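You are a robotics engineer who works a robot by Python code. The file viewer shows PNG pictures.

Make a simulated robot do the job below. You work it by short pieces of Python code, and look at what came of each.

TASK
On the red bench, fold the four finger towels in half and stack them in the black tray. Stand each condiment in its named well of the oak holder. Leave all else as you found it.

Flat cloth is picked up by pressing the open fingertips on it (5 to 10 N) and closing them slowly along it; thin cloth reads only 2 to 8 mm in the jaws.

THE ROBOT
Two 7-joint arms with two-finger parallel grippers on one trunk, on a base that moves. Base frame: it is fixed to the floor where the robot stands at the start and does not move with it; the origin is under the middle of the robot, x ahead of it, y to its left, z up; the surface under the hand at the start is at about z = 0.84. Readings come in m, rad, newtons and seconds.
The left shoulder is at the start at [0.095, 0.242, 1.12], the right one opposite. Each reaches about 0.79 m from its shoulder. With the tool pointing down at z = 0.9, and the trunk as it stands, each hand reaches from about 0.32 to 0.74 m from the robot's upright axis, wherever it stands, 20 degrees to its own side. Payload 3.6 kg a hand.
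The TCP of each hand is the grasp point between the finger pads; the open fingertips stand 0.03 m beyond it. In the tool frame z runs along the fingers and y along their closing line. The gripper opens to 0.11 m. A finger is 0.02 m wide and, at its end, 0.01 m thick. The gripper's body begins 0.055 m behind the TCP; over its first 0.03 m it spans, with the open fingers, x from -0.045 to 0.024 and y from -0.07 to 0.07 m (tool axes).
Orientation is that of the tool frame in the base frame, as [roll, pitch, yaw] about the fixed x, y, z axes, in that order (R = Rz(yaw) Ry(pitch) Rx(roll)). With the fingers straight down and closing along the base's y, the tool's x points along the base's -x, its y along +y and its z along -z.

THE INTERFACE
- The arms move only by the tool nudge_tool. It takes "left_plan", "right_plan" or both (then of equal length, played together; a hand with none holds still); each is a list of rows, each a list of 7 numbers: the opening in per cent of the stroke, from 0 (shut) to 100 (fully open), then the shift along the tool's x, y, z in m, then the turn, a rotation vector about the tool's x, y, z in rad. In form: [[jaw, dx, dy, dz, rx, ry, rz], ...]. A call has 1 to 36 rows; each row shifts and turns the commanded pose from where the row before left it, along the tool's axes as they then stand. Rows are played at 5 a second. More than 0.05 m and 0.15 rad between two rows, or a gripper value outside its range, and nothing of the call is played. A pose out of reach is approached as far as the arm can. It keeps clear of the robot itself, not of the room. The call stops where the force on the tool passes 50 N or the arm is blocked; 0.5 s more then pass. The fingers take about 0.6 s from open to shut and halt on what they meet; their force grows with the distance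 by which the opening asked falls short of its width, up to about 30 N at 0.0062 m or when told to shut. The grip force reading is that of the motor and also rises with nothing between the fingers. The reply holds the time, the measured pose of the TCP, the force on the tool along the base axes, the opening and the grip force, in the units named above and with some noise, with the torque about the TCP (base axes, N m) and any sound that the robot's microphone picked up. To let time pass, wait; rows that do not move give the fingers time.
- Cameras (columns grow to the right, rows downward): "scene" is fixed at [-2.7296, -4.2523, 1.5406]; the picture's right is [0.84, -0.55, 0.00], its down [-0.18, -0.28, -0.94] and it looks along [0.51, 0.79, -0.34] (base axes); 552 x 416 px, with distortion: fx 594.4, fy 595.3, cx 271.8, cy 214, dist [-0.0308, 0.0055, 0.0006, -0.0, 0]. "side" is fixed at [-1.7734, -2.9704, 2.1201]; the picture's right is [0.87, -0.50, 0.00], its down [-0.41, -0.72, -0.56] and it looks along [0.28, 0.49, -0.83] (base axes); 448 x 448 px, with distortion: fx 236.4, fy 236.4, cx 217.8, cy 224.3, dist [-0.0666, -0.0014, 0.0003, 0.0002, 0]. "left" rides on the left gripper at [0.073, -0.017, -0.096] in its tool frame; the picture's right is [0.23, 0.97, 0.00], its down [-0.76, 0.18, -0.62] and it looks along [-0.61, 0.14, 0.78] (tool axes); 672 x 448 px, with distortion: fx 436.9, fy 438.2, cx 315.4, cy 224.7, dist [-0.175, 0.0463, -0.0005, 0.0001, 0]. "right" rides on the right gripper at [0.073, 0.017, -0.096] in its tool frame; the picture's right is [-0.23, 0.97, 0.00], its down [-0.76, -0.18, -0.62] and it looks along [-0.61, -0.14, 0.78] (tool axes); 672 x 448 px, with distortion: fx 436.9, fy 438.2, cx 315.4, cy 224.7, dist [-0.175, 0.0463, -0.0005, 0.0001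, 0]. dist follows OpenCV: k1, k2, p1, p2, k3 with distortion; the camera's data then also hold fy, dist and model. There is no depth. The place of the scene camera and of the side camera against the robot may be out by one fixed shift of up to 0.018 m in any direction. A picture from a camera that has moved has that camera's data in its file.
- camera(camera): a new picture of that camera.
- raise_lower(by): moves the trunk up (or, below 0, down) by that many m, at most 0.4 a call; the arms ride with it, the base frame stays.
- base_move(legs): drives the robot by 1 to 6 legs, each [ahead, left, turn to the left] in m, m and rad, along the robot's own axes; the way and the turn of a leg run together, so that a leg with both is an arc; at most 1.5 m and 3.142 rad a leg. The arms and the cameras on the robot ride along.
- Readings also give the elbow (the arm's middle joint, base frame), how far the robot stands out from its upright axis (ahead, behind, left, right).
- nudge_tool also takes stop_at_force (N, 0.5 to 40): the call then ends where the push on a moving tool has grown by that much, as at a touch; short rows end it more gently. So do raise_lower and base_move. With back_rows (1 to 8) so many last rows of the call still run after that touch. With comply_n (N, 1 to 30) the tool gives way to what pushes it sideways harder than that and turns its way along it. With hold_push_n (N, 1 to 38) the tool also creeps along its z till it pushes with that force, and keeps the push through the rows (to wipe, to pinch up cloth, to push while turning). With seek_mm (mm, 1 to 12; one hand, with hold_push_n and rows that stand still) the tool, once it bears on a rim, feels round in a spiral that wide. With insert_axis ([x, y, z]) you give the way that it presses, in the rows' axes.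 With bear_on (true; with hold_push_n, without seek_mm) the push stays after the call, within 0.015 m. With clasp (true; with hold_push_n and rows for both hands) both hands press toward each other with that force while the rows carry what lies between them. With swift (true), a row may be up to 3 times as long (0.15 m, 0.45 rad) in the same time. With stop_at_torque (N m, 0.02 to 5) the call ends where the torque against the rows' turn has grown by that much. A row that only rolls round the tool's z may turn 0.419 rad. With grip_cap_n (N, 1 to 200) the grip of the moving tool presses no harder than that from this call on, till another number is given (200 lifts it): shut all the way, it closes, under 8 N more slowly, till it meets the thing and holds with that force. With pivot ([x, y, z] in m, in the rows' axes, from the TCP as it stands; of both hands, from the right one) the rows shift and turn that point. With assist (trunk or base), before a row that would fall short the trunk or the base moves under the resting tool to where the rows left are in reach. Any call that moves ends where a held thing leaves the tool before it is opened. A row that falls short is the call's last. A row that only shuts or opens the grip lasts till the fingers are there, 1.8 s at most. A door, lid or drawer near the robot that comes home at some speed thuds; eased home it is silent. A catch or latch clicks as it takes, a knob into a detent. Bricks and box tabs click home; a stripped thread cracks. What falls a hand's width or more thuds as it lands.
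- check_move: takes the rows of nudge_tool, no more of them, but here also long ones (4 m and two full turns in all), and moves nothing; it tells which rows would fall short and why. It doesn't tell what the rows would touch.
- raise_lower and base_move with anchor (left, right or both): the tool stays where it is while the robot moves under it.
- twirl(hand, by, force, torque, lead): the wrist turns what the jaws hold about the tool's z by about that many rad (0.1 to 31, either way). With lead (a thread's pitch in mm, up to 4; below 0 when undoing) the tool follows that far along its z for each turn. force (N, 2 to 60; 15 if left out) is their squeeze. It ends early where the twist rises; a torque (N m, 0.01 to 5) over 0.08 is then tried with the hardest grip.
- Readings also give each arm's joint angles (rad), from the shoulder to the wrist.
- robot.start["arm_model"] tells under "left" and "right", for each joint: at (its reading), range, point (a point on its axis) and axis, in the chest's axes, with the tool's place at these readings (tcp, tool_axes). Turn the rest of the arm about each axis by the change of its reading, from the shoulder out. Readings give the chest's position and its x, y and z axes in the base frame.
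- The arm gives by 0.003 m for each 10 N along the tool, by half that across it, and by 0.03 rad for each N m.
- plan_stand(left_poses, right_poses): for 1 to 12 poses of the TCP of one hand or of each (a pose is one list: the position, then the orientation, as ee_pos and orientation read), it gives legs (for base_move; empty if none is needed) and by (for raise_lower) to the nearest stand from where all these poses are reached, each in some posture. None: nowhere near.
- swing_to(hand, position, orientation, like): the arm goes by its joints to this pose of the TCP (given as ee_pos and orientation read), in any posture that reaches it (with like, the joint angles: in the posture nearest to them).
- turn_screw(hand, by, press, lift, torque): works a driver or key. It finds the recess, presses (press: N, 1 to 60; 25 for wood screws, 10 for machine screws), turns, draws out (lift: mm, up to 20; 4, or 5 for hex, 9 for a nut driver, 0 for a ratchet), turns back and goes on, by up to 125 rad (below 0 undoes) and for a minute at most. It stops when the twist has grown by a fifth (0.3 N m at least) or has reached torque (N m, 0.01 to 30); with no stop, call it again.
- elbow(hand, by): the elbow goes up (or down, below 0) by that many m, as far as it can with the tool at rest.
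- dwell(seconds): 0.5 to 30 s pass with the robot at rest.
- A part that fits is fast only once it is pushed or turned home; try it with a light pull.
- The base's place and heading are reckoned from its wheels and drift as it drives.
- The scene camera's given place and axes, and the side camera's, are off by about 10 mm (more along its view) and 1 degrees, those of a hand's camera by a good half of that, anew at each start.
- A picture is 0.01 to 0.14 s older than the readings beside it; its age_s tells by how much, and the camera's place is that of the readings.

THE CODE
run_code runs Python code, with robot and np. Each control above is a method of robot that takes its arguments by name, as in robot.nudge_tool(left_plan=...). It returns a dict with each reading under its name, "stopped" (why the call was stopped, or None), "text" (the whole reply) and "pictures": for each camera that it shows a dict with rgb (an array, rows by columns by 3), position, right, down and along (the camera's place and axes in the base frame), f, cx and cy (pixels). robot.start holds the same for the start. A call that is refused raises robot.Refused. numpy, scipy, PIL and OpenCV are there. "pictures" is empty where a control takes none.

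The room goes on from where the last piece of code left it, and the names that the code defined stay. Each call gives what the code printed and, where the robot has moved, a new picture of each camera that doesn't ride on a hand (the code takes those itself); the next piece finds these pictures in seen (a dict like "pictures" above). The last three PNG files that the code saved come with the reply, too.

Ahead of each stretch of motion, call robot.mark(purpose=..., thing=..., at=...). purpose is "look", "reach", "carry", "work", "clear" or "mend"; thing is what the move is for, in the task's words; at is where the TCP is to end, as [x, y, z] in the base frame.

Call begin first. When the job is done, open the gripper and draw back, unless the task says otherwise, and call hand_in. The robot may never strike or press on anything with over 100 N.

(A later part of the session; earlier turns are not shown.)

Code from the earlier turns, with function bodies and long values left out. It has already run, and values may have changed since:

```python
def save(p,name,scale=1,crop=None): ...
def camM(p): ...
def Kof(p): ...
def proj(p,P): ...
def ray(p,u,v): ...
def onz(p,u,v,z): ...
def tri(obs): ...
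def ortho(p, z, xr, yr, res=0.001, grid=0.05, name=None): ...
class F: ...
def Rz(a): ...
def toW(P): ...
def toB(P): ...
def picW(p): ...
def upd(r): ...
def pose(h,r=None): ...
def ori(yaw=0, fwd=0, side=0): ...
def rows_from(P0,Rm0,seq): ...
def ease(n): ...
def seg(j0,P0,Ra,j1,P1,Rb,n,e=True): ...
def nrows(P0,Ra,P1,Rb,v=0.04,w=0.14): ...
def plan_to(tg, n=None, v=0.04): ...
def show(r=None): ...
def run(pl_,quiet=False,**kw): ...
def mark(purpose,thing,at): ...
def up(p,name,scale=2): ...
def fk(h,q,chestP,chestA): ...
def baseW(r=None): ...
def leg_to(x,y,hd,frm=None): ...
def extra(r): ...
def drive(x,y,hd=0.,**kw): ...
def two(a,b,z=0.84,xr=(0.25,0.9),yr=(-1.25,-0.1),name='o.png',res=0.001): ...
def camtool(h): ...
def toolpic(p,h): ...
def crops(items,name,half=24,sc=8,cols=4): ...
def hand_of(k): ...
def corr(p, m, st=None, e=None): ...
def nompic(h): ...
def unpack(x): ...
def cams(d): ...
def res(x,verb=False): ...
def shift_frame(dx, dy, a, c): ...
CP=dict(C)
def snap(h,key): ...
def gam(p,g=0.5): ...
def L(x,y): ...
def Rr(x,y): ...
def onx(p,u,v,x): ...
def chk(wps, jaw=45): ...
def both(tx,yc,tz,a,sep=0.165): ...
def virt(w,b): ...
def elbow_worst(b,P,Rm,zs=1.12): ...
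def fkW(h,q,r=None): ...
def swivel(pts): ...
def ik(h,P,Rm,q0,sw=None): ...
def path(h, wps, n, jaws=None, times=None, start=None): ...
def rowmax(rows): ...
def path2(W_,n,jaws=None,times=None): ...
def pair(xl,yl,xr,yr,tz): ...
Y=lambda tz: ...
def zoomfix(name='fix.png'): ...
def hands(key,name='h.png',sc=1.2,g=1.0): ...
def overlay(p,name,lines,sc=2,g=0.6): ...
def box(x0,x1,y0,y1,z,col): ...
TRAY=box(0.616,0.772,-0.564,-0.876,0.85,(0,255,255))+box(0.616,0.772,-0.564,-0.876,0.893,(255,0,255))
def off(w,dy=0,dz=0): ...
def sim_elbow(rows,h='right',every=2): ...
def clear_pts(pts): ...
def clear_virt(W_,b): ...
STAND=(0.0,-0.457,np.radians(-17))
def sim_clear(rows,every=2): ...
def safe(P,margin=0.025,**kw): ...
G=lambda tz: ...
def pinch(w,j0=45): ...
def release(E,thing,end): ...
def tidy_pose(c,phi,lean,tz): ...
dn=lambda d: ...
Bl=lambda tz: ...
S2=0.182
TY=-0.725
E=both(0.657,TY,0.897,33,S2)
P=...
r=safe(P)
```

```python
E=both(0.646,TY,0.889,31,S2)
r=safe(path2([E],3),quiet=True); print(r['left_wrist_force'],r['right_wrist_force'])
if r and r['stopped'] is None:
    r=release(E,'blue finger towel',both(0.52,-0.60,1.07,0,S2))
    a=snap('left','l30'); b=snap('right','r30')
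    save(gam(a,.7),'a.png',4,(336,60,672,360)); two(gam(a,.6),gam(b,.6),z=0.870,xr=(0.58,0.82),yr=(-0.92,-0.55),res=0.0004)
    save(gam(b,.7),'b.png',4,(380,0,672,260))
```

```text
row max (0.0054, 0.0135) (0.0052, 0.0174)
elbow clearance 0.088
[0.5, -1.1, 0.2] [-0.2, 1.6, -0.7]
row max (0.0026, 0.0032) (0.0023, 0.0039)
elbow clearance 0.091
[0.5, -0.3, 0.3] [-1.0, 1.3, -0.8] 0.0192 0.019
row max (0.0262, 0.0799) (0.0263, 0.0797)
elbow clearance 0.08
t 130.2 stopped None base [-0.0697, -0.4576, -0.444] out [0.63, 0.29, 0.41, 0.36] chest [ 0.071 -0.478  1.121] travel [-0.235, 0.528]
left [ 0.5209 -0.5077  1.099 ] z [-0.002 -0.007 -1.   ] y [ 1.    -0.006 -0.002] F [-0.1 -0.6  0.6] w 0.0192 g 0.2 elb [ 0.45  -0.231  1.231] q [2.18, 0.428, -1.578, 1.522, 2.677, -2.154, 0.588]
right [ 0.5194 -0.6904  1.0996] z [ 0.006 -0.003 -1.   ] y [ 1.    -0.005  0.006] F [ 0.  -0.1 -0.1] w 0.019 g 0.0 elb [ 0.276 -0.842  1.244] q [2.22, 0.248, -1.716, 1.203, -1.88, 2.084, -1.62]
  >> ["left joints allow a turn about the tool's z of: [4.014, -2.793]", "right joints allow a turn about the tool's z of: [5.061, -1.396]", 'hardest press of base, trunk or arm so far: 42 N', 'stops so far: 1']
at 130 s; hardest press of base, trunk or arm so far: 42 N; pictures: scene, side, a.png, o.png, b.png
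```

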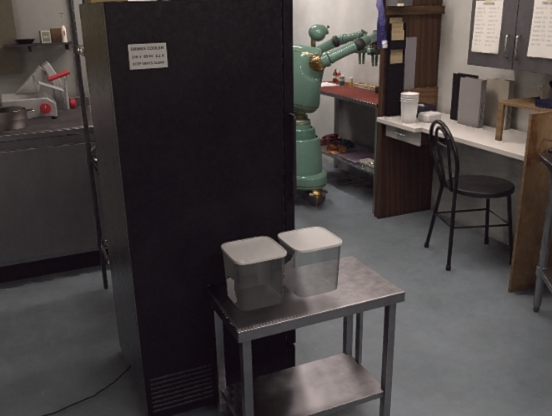

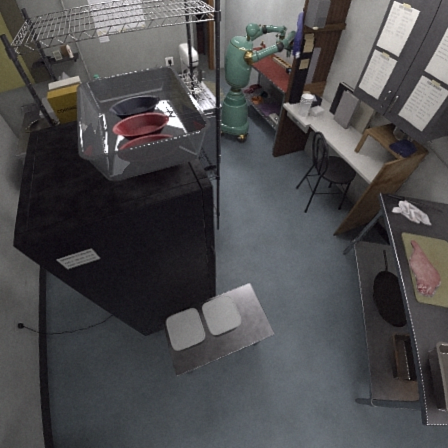

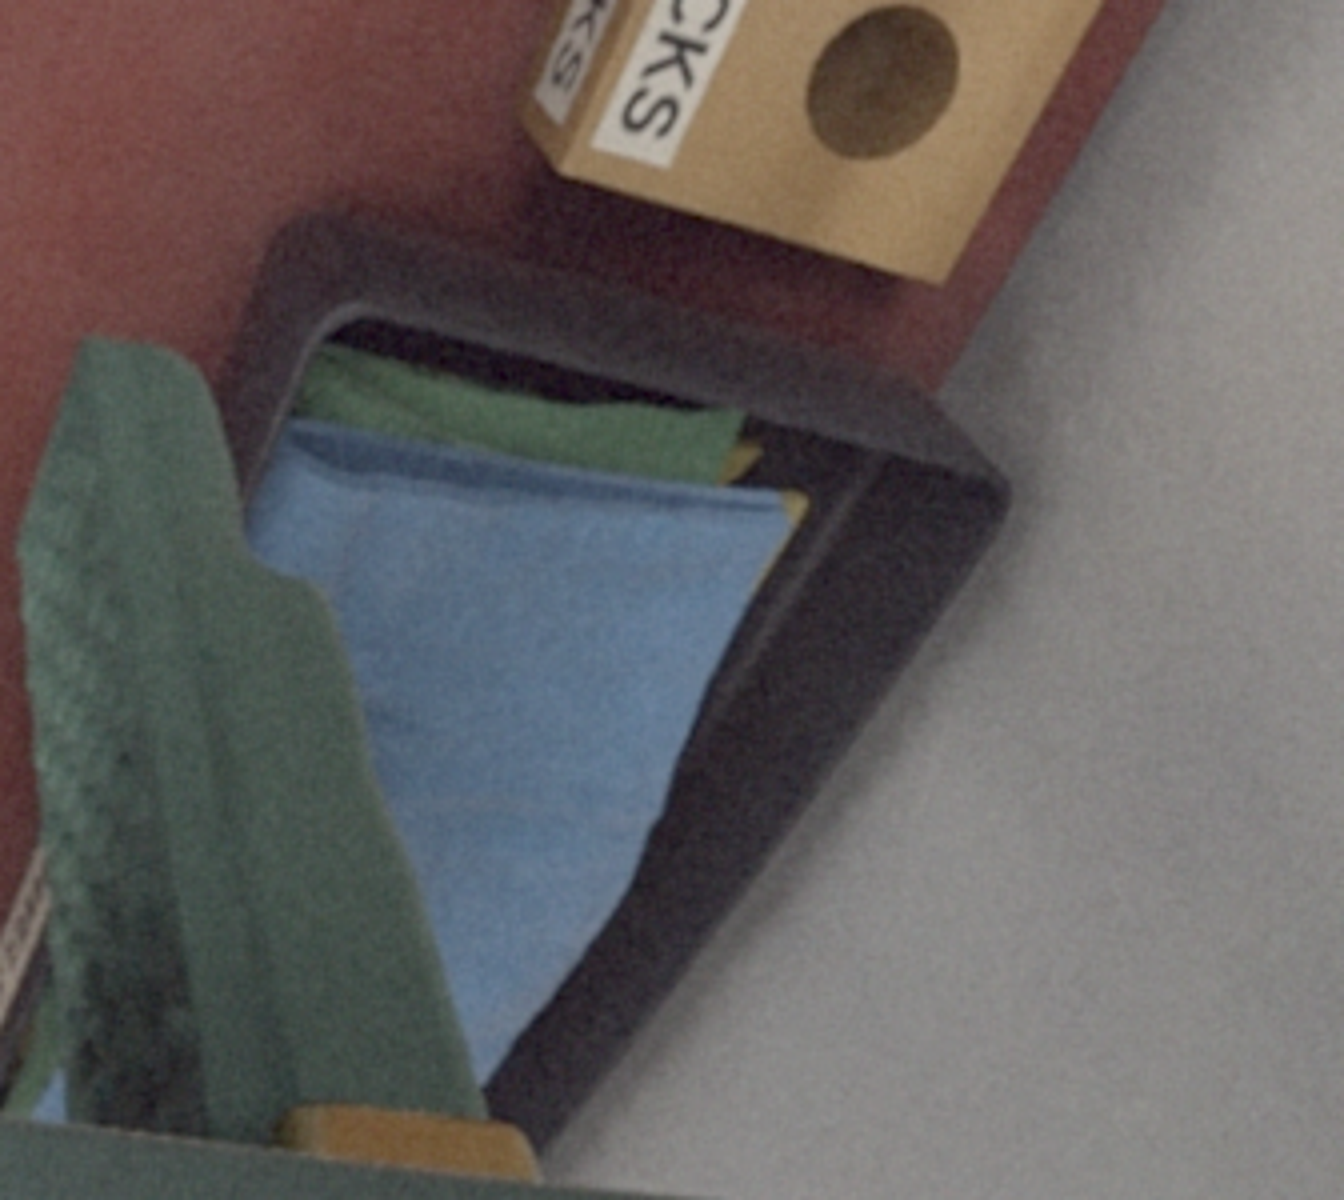

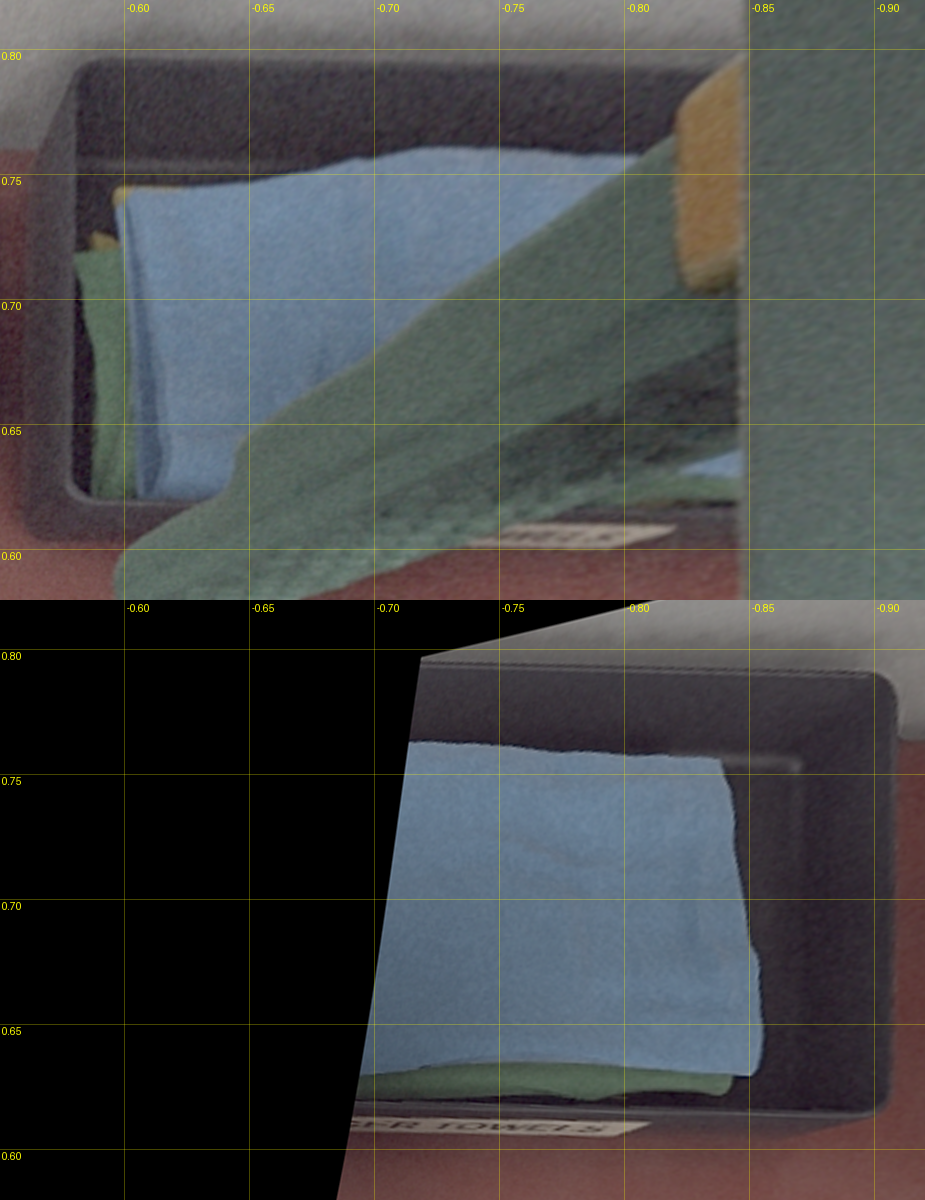

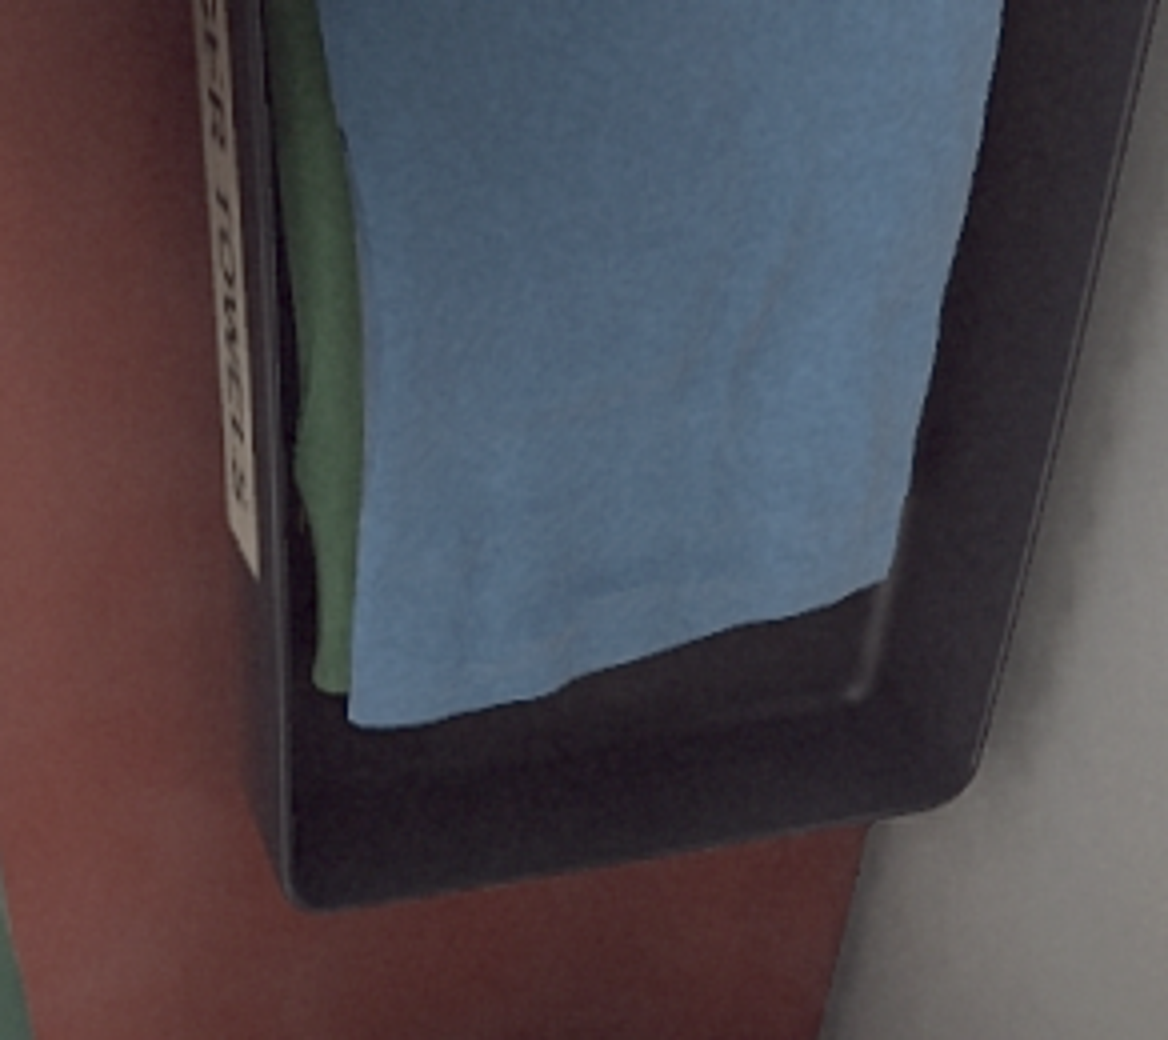

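```python
print('pepper top',tri([(CP['l0'],437/2,462/2),(CP['l1'],884/2,69/2)]))
def fit_upright(p,top_uv,near_uv,rad,zb=0.847):
    # top centre ray and the base's nearest rim point
    Bp=onz(p,*near_uv,zb); d=(Bp-p['position'])[:2]; d/=np.linalg.norm(d); c=Bp[:2]+rad*d
    r_=ray(p,*top_uv); t=((c-p['position'][:2])@r_[:2])/(r_[:2]@r_[:2]); return c,p['position']+t*r_
print('salt',fit_upright(CP['l0'],(575/2,224/2),(590/2,113/2),0.017))
print('pepper',fit_upright(CP['l0'],(437/2,462/2),(470/2,328/2),0.021))
print('crab',fit_upright(CP['l1'],(817/2,604/2),(790/2,475/2),0.025))
print('vinegar',fit_upright(CP['l1'],(1247/2,350/2),(1078/2,190/2),0.023))
print('hot',fit_upright(CP['l1'],(1066/2,503/2),(965/2,336/2),0.019))
print('picks',fit_upright(CP['r1'],(1073/2,91/2),(993/2,25/2),0.014))
zoomfix()
save(CP['l0'],'a.png',5,(50,40,330,330))
```

```text
pepper top (array([0.5385, 0.2278, 0.9281]), [array([ 0.1, -0. ]), array([-0. ,  0.2])])
salt (array([0.4172, 0.2466]), array([0.417 , 0.2476, 0.9256]))
pepper (array([0.5407, 0.2245]), array([0.5407, 0.2278, 0.9256]))
crab (array([ 0.6422, -0.0065]), array([ 0.6416, -0.0069,  0.9183]))
vinegar (array([0.6984, 0.2033]), array([0.6984, 0.2034, 0.9632]))
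hot (array([0.6848, 0.1131]), array([0.6855, 0.1143, 0.9551]))
picks (array([ 0.6823, -0.0933]), array([ 0.6804, -0.0965,  0.9178]))
at 130 s; hardest press of base, trunk or arm so far: 42 N; pictures: fix.png, a.png
```

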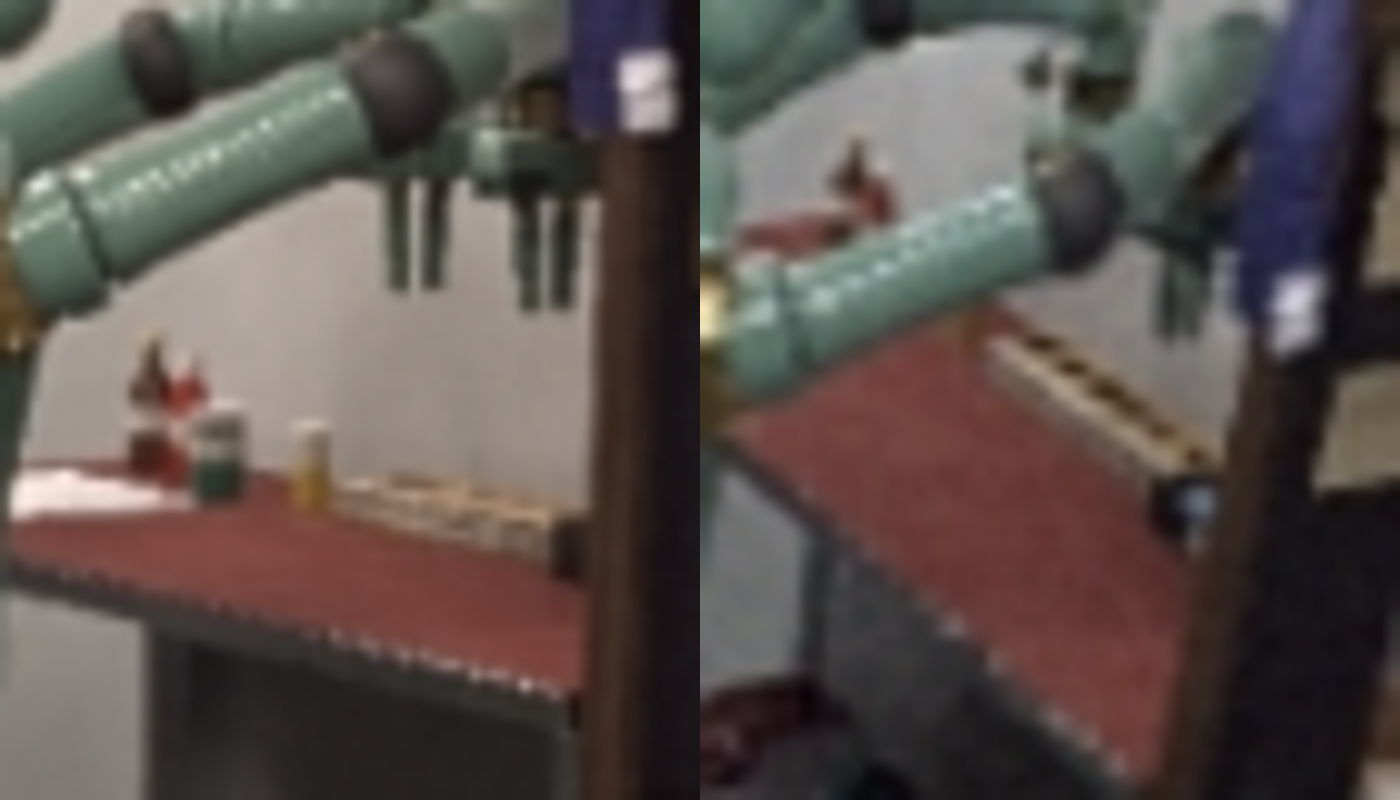

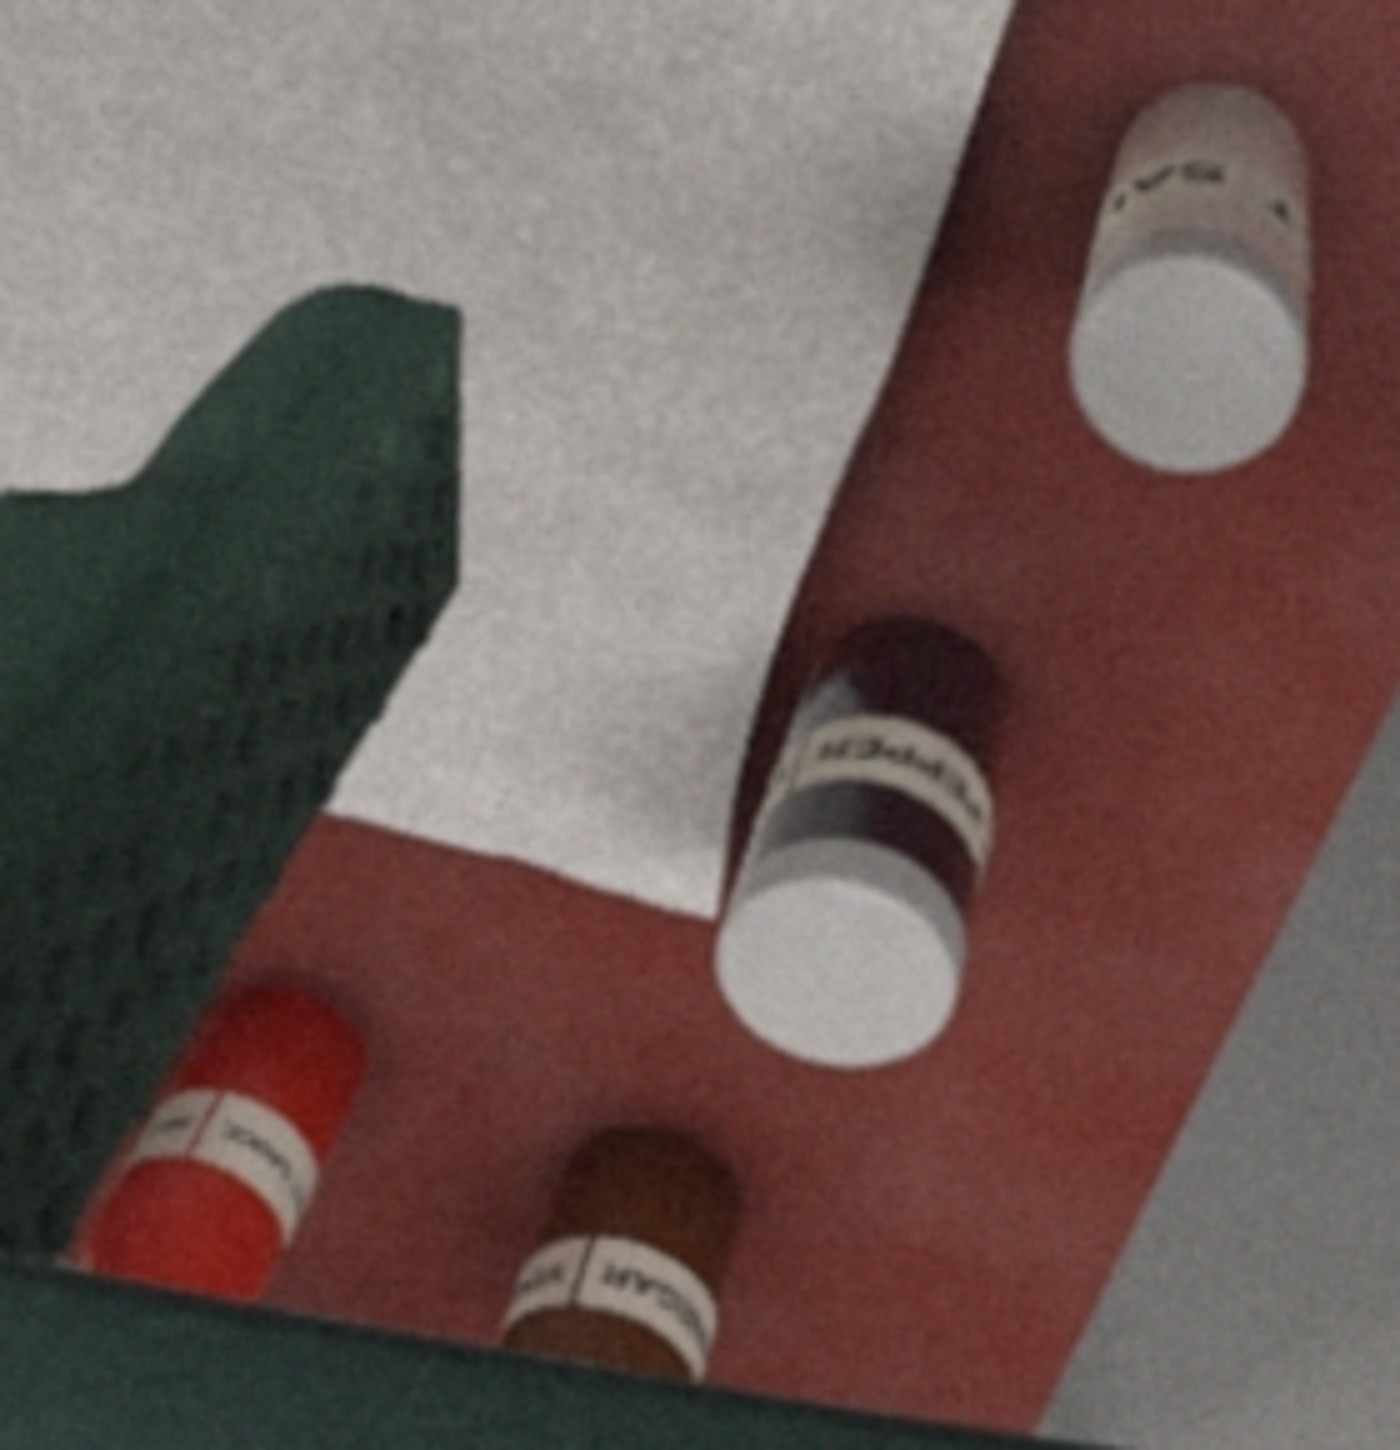

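```python
mark('reach','white finger towel',[0.54,-0.10,1.10])
drive(0.0,0.05,np.radians(-8))
a=snap('left','l31'); b=snap('right','r31')
up(gam(a,.8),'a.png',2); up(gam(b,.8),'b.png',2); two(gam(a,.8),gam(b,.8),z=0.850,xr=(0.3,0.85),yr=(-0.45,0.25),res=0.0007)
```

```text
t 133.9 stopped None base [0.0085, 0.0428, -0.288] out [0.63, 0.29, 0.41, 0.36] chest [0.077 0.042 1.121] travel [-0.234, 0.529]
left [0.5259 0.0807 1.0994] z [-0.003 -0.007 -1.   ] y [ 0.989  0.148 -0.004] F [ 0.3 -0.3  0.3] w 0.0192 g 0.0 elb [0.414 0.342 1.231] q [2.182, 0.426, -1.58, 1.52, 2.679, -2.155, 0.588]
right [ 0.5531 -0.0997  1.1002] z [ 0.007 -0.002 -1.   ] y [0.989 0.15  0.007] F [-0.1 -0.  -0.3] w 0.019 g 0.1 elb [ 0.336 -0.287  1.244] q [2.222, 0.246, -1.716, 1.199, -1.88, 2.086, -1.621]
  >> ['hardest press of base, trunk or arm so far: 42 N', 'stops so far: 1']
baseW [ 0.0005  0.051  -0.1399]
at 134 s; hardest press of base, trunk or arm so far: 42 N; pictures: scene, side, a.png, b.png, o.png
```

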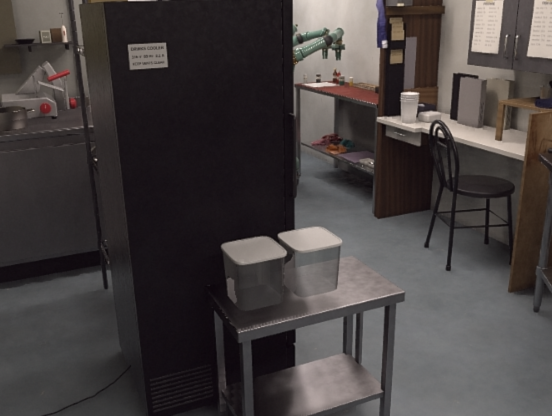

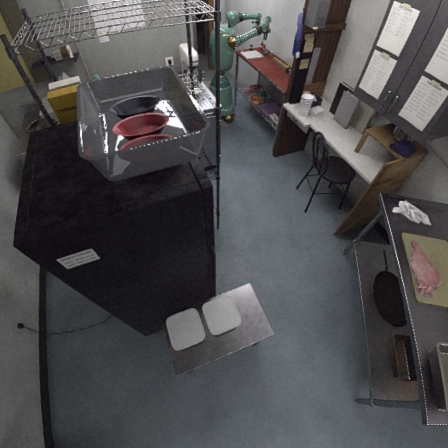

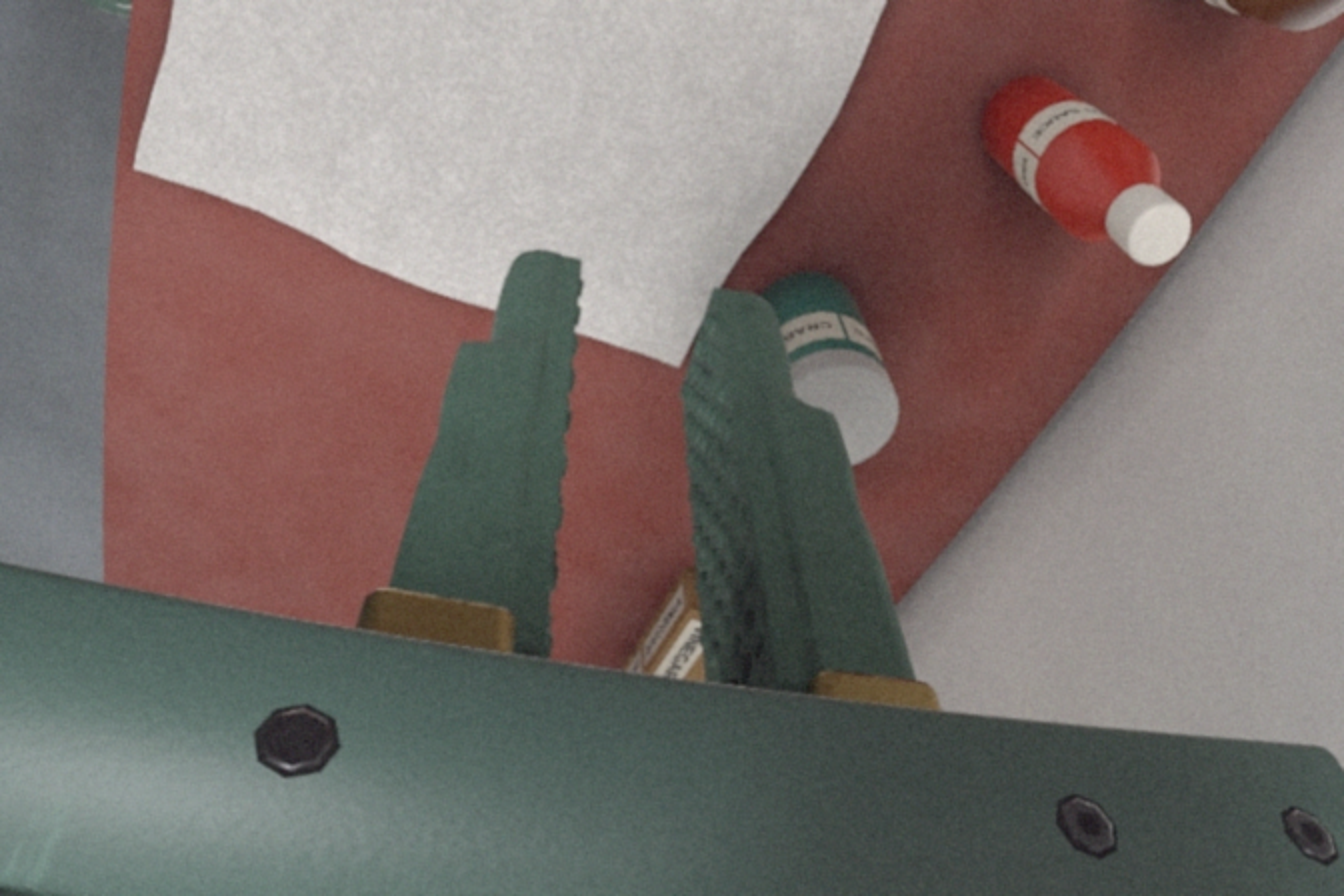

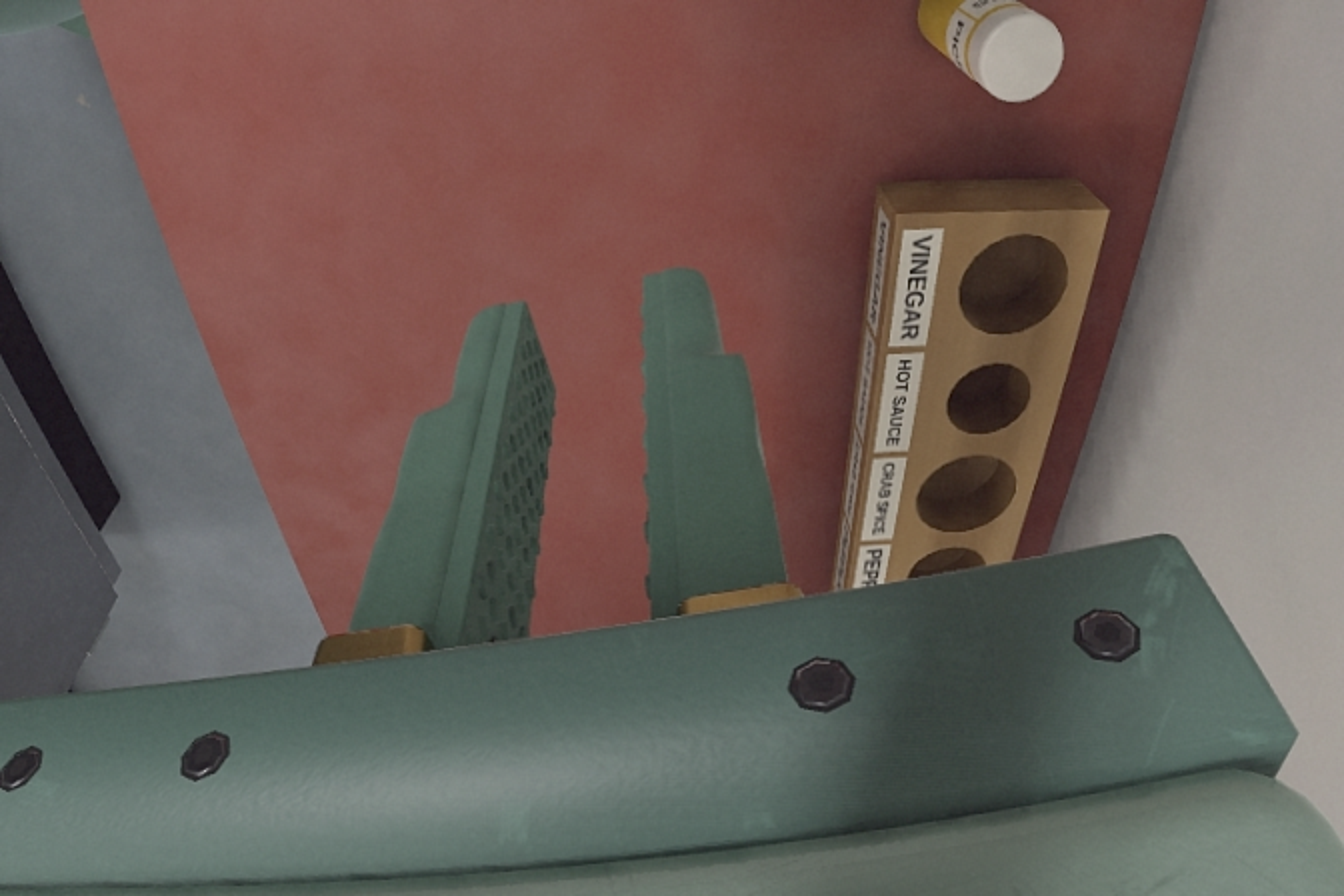

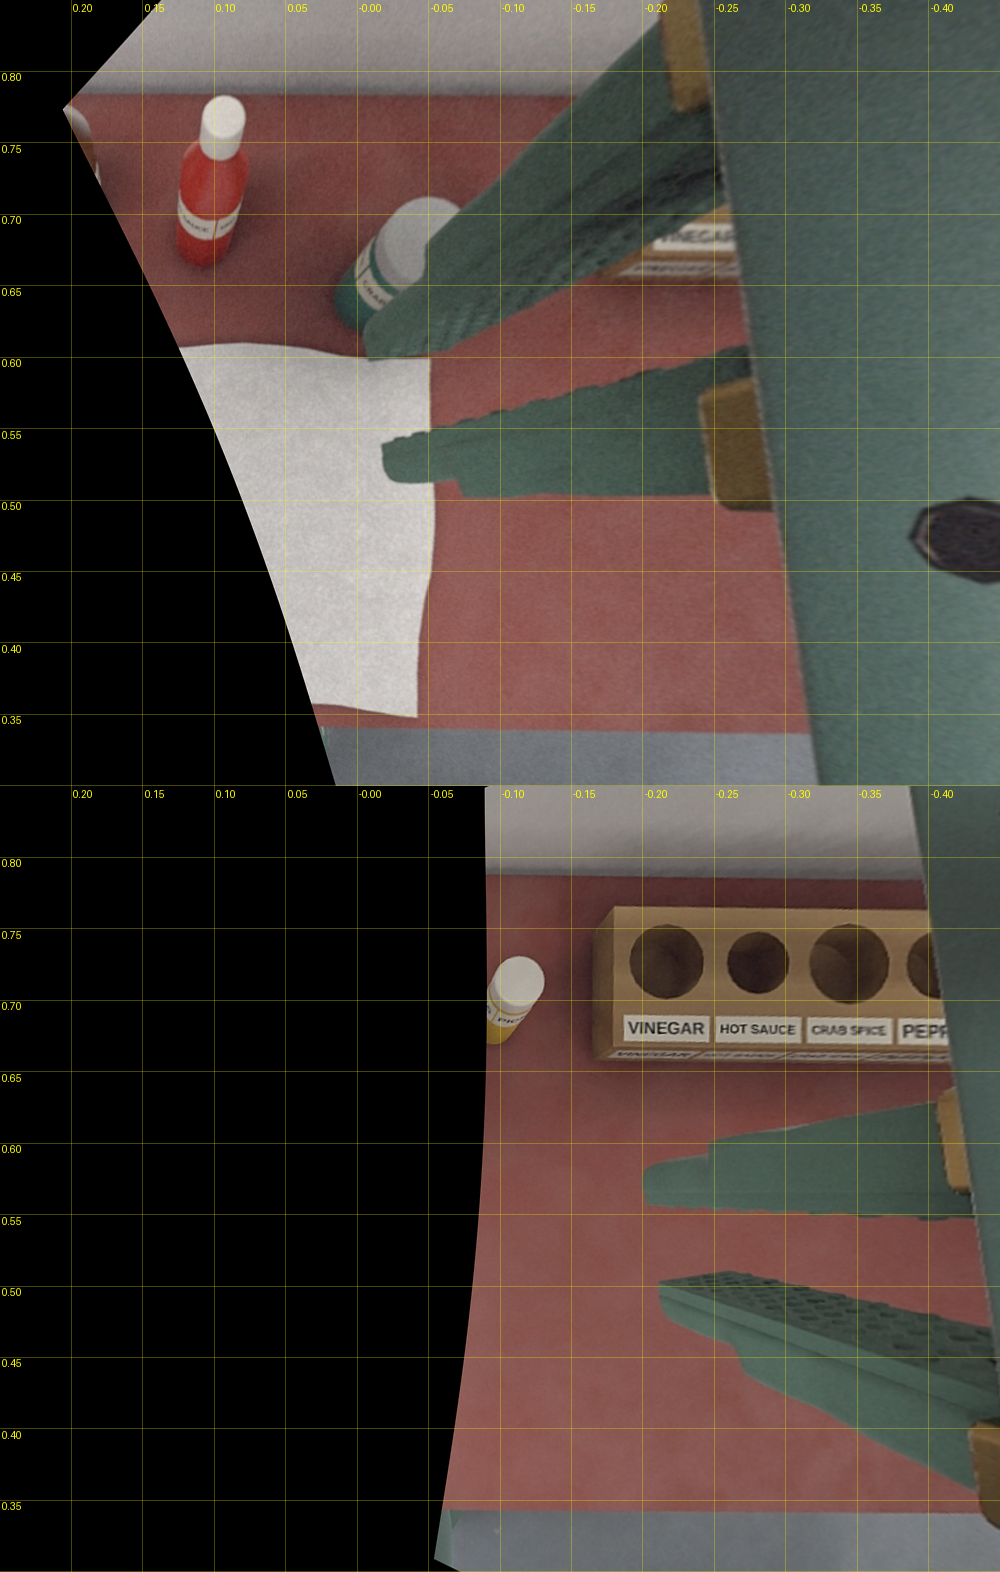

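```python
Wh=lambda tz:pair(0.490,0.163,0.4835,-0.017,tz)
mark('reach','white finger towel',Wh(0.86)[2])
r=safe(path2([Wh(0.96),Wh(0.866)],13,[45,45]))
if r:
    a=snap('left','l32'); b=snap('right','r32'); up(a,'a.png',1.5)
    two(a,b,z=0.850,xr=(0.3,0.65),yr=(-0.14,0.26),res=0.0005)
```

```text
row max (0.022, 0.0324) (0.0241, 0.0328)
t 137.0 stopped None base [0.0085, 0.0428, -0.288] out [0.55, 0.29, 0.5, 0.34] chest [0.077 0.042 1.12 ] travel [-0.234, 0.529]
left [0.4899 0.1628 0.896 ] z [ 0.004  0.001 -1.   ] y [ 0.999 -0.035  0.004] F [ 0.5 -0.   0.7] w 0.0492 g 0.1 elb [0.397 0.437 1.09 ] q [1.672, 0.763, -1.529, 1.977, 2.093, -1.911, 0.361]
right [ 0.4829 -0.0168  0.8956] z [ 0.    -0.002 -1.   ] y [ 0.999 -0.037  0.   ] F [ 0.  -0.1  0.1] w 0.0499 g 0.1 elb [ 0.366 -0.28   1.119] q [1.805, 0.209, -1.689, 1.604, -2.098, 1.754, -0.82]
  >> ["left joints allow a turn about the tool's z of: [3.84, -3.142]", "right joints allow a turn about the tool's z of: [4.189, -2.269]", 'hardest press of base, trunk or arm so far: 42 N', 'stops so far: 1']
at 137 s; hardest press of base, trunk or arm so far: 42 N; pictures: scene, side, a.png, o.png
```

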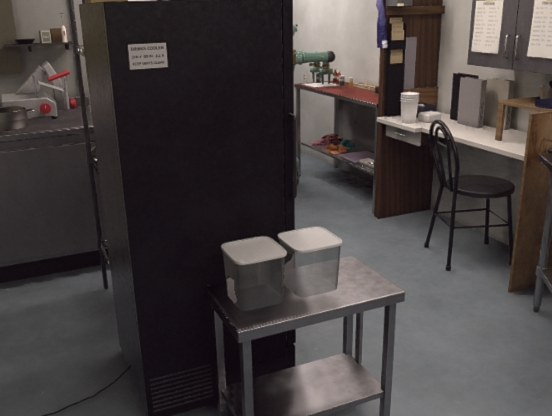

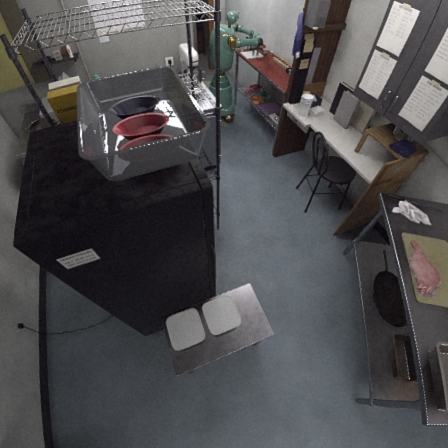

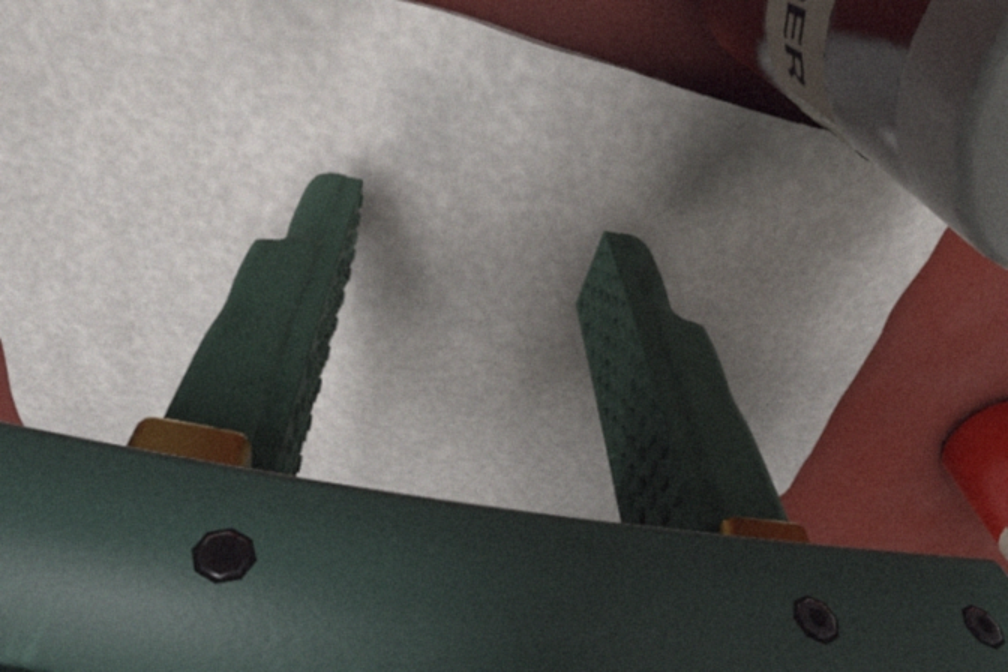

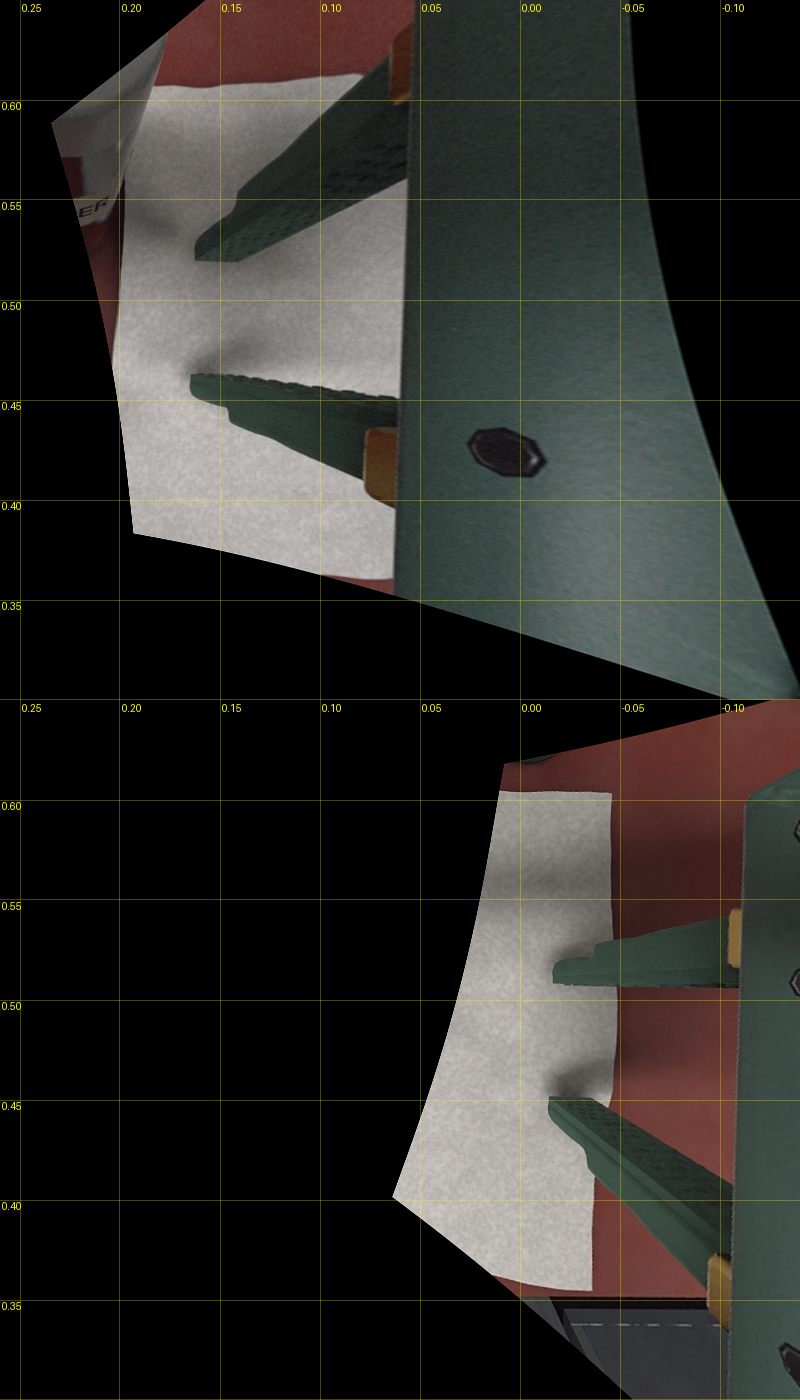

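```python
mark('work','white finger towel',[0.488,-0.016,0.876])
r=pinch(pair(0.4915,0.166,0.488,-0.016,0.853))
a=snap('left','l33'); b=snap('right','r33'); up(a,'a.png',1.5)
two(a,b,z=0.850,xr=(0.3,0.65),yr=(-0.14,0.26),res=0.0005)
```

```text
row max (0.0056, 0.0066) (0.0057, 0.0073)
t 146.3 stopped None base [0.0085, 0.0428, -0.288] out [0.55, 0.29, 0.5, 0.33] chest [0.076 0.041 1.12 ] travel [-0.234, 0.529]
left [0.4923 0.166  0.8761] z [-0.001 -0.005 -1.   ] y [ 1.    -0.021 -0.   ] F [ 2.1 -0.9  6.9] w 0.007 g 10.5 elb [0.395 0.439 1.077] q [1.62, 0.77, -1.527, 1.958, 2.032, -1.873, 0.33]
right [ 0.4882 -0.0159  0.8777] z [ 0.002  0.002 -1.   ] y [ 1.    -0.02   0.002] F [-0.1  1.6  7.2] w 0.0082 g 13.8 elb [ 0.366 -0.276  1.108] q [1.773, 0.197, -1.709, 1.567, -2.108, 1.716, -0.841]
  >> ["left joints allow a turn about the tool's z of: [3.84, -2.793]", "right joints allow a turn about the tool's z of: [4.189, -2.269]", 'hardest press of base, trunk or arm so far: 42 N', 'stops so far: 1']
at 146 s; hardest press of base, trunk or arm so far: 42 N; pictures: scene, side, a.png, o.png
```

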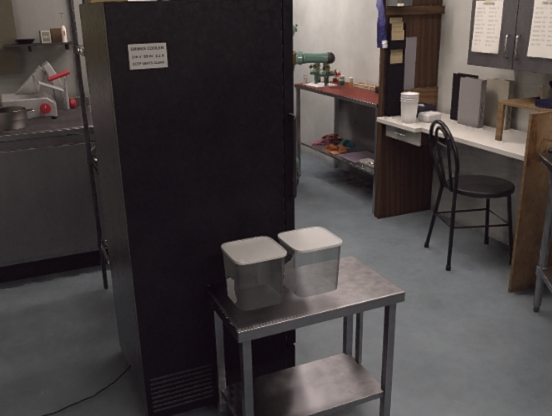

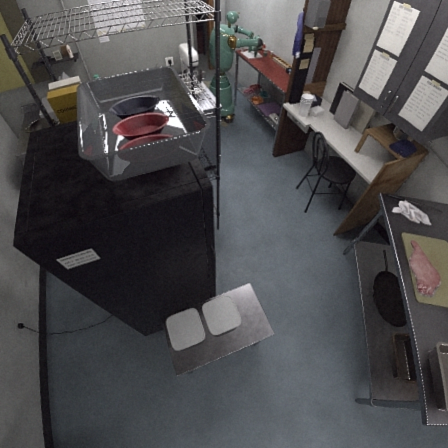

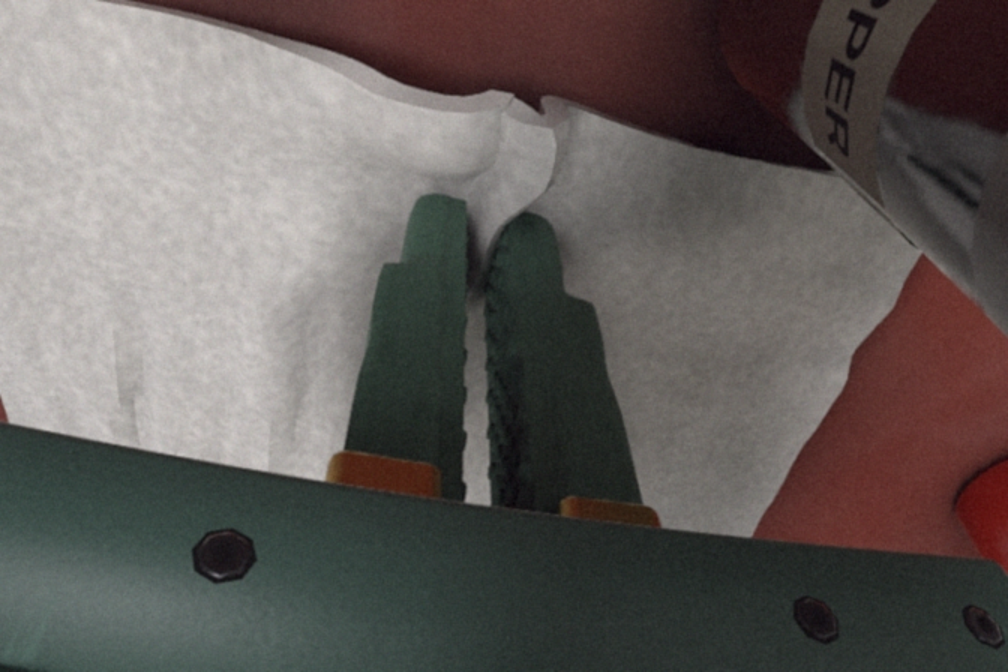

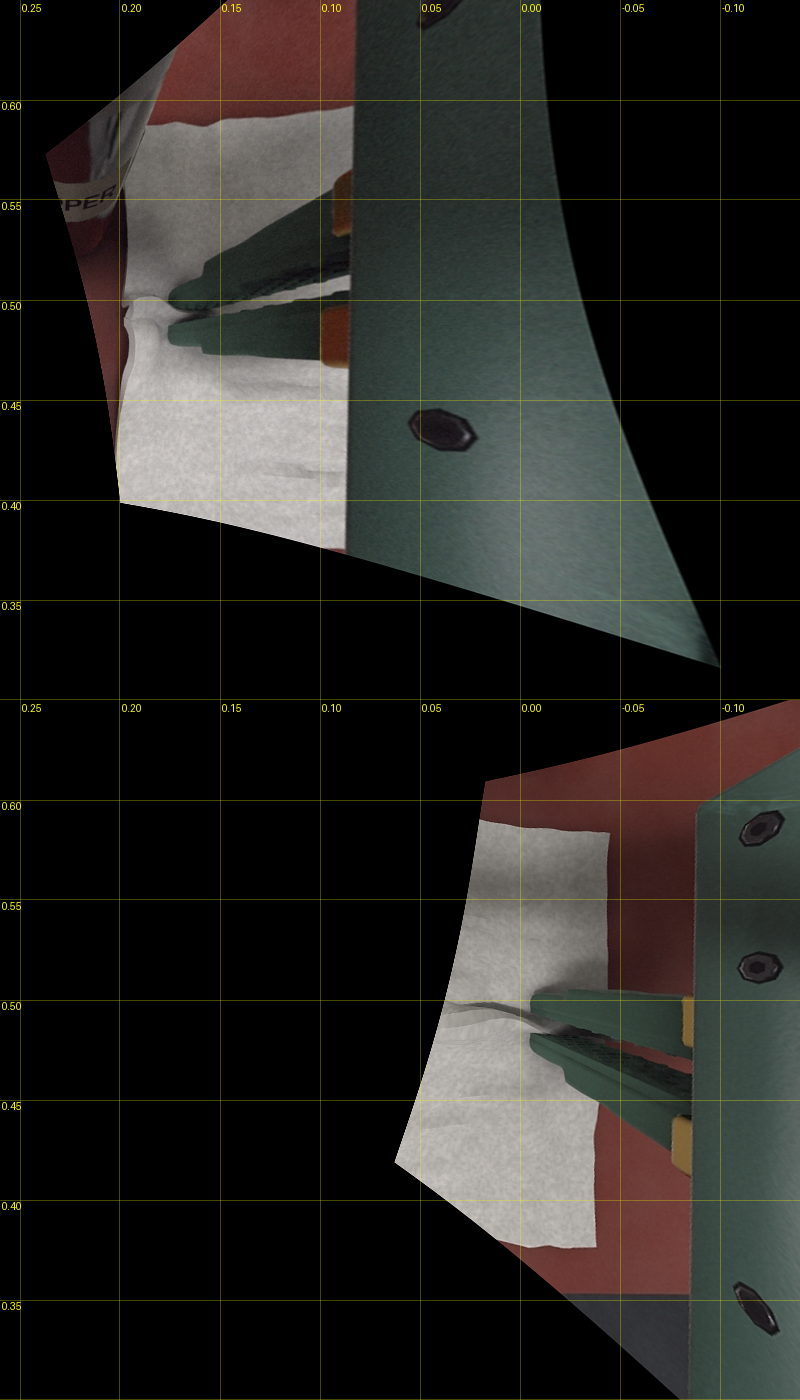

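```python
mark('work','white finger towel',both(0.51,-0.02,1.04,4,S2)[2])
P=path2([pair(0.492,0.162,0.488,-0.020,0.915),both(0.495,0.05,1.0,1,S2),both(0.51,-0.02,1.04,4,S2)],14)
r=safe(P)
if r and r['stopped'] is None:
    hands('34',g=0.8)
    if min(r['left_grip_width'],r['right_grip_width'])>0.002:
        mark('carry','white finger towel',[0.48,-0.70,1.07])
        drive(0.002,STAND[1],STAND[2])
        a=snap('left','l35'); b=snap('right','r35'); two(gam(a,.7),gam(b,.7),z=0.850,xr=(0.3,0.85),yr=(-1.02,-0.42),res=0.0007)
```

```text
row max (0.0235, 0.0114) (0.0236, 0.0114)
t 149.6 stopped None base [0.0085, 0.0428, -0.288] out [0.58, 0.29, 0.41, 0.41] chest [0.077 0.041 1.12 ] travel [-0.234, 0.529]
left [0.5079 0.0702 1.067 ] z [ 0.063  0.002 -0.998] y [ 0.998 -0.001  0.063] F [ 0.3 -0.3  0.3] w 0.0043 g 29.8 elb [0.419 0.345 1.212] q [2.114, 0.442, -1.548, 1.679, 2.529, -2.082, 0.527]
right [ 0.5084 -0.1111  1.0667] z [ 0.067 -0.003 -0.998] y [0.998 0.002 0.067] F [-0.2  0.6 -0.5] w 0.0067 g 9.1 elb [ 0.321 -0.34   1.226] q [2.175, 0.424, -1.658, 1.581, -1.918, 1.965, -1.203]
  >> ["left joints allow a turn about the tool's z of: [4.014, -3.142]", "right joints allow a turn about the tool's z of: [4.712, -1.745]", 'hardest press of base, trunk or arm so far: 42 N', 'stops so far: 1']
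t 153.0 stopped None base [-0.0694, -0.456, -0.447] out [0.58, 0.28, 0.41, 0.41] chest [ 0.075 -0.478  1.12 ] travel [-0.234, 0.53]
left [ 0.5049 -0.5188  1.0662] z [ 0.065 -0.003 -0.998] y [ 0.985 -0.16   0.065] F [ 0.4 -0.6  0.3] w 0.0043 g 30.1 elb [ 0.462 -0.233  1.212] q [2.115, 0.438, -1.552, 1.679, 2.527, -2.084, 0.531]
right [ 0.4765 -0.6982  1.0666] z [ 0.066 -0.011 -0.998] y [ 0.985 -0.158  0.067] F [ 0.1  0.7 -0.4] w 0.0067 g 9.5 elb [ 0.254 -0.894  1.226] q [2.175, 0.426, -1.658, 1.581, -1.918, 1.965, -1.204]
  >> ['hardest press of base, trunk or arm so far: 42 N', 'stops so far: 1']
baseW [-0.0029 -0.4538 -0.2989]
at 153 s; hardest press of base, trunk or arm so far: 42 N; pictures: scene, side, h.png, o.png
```

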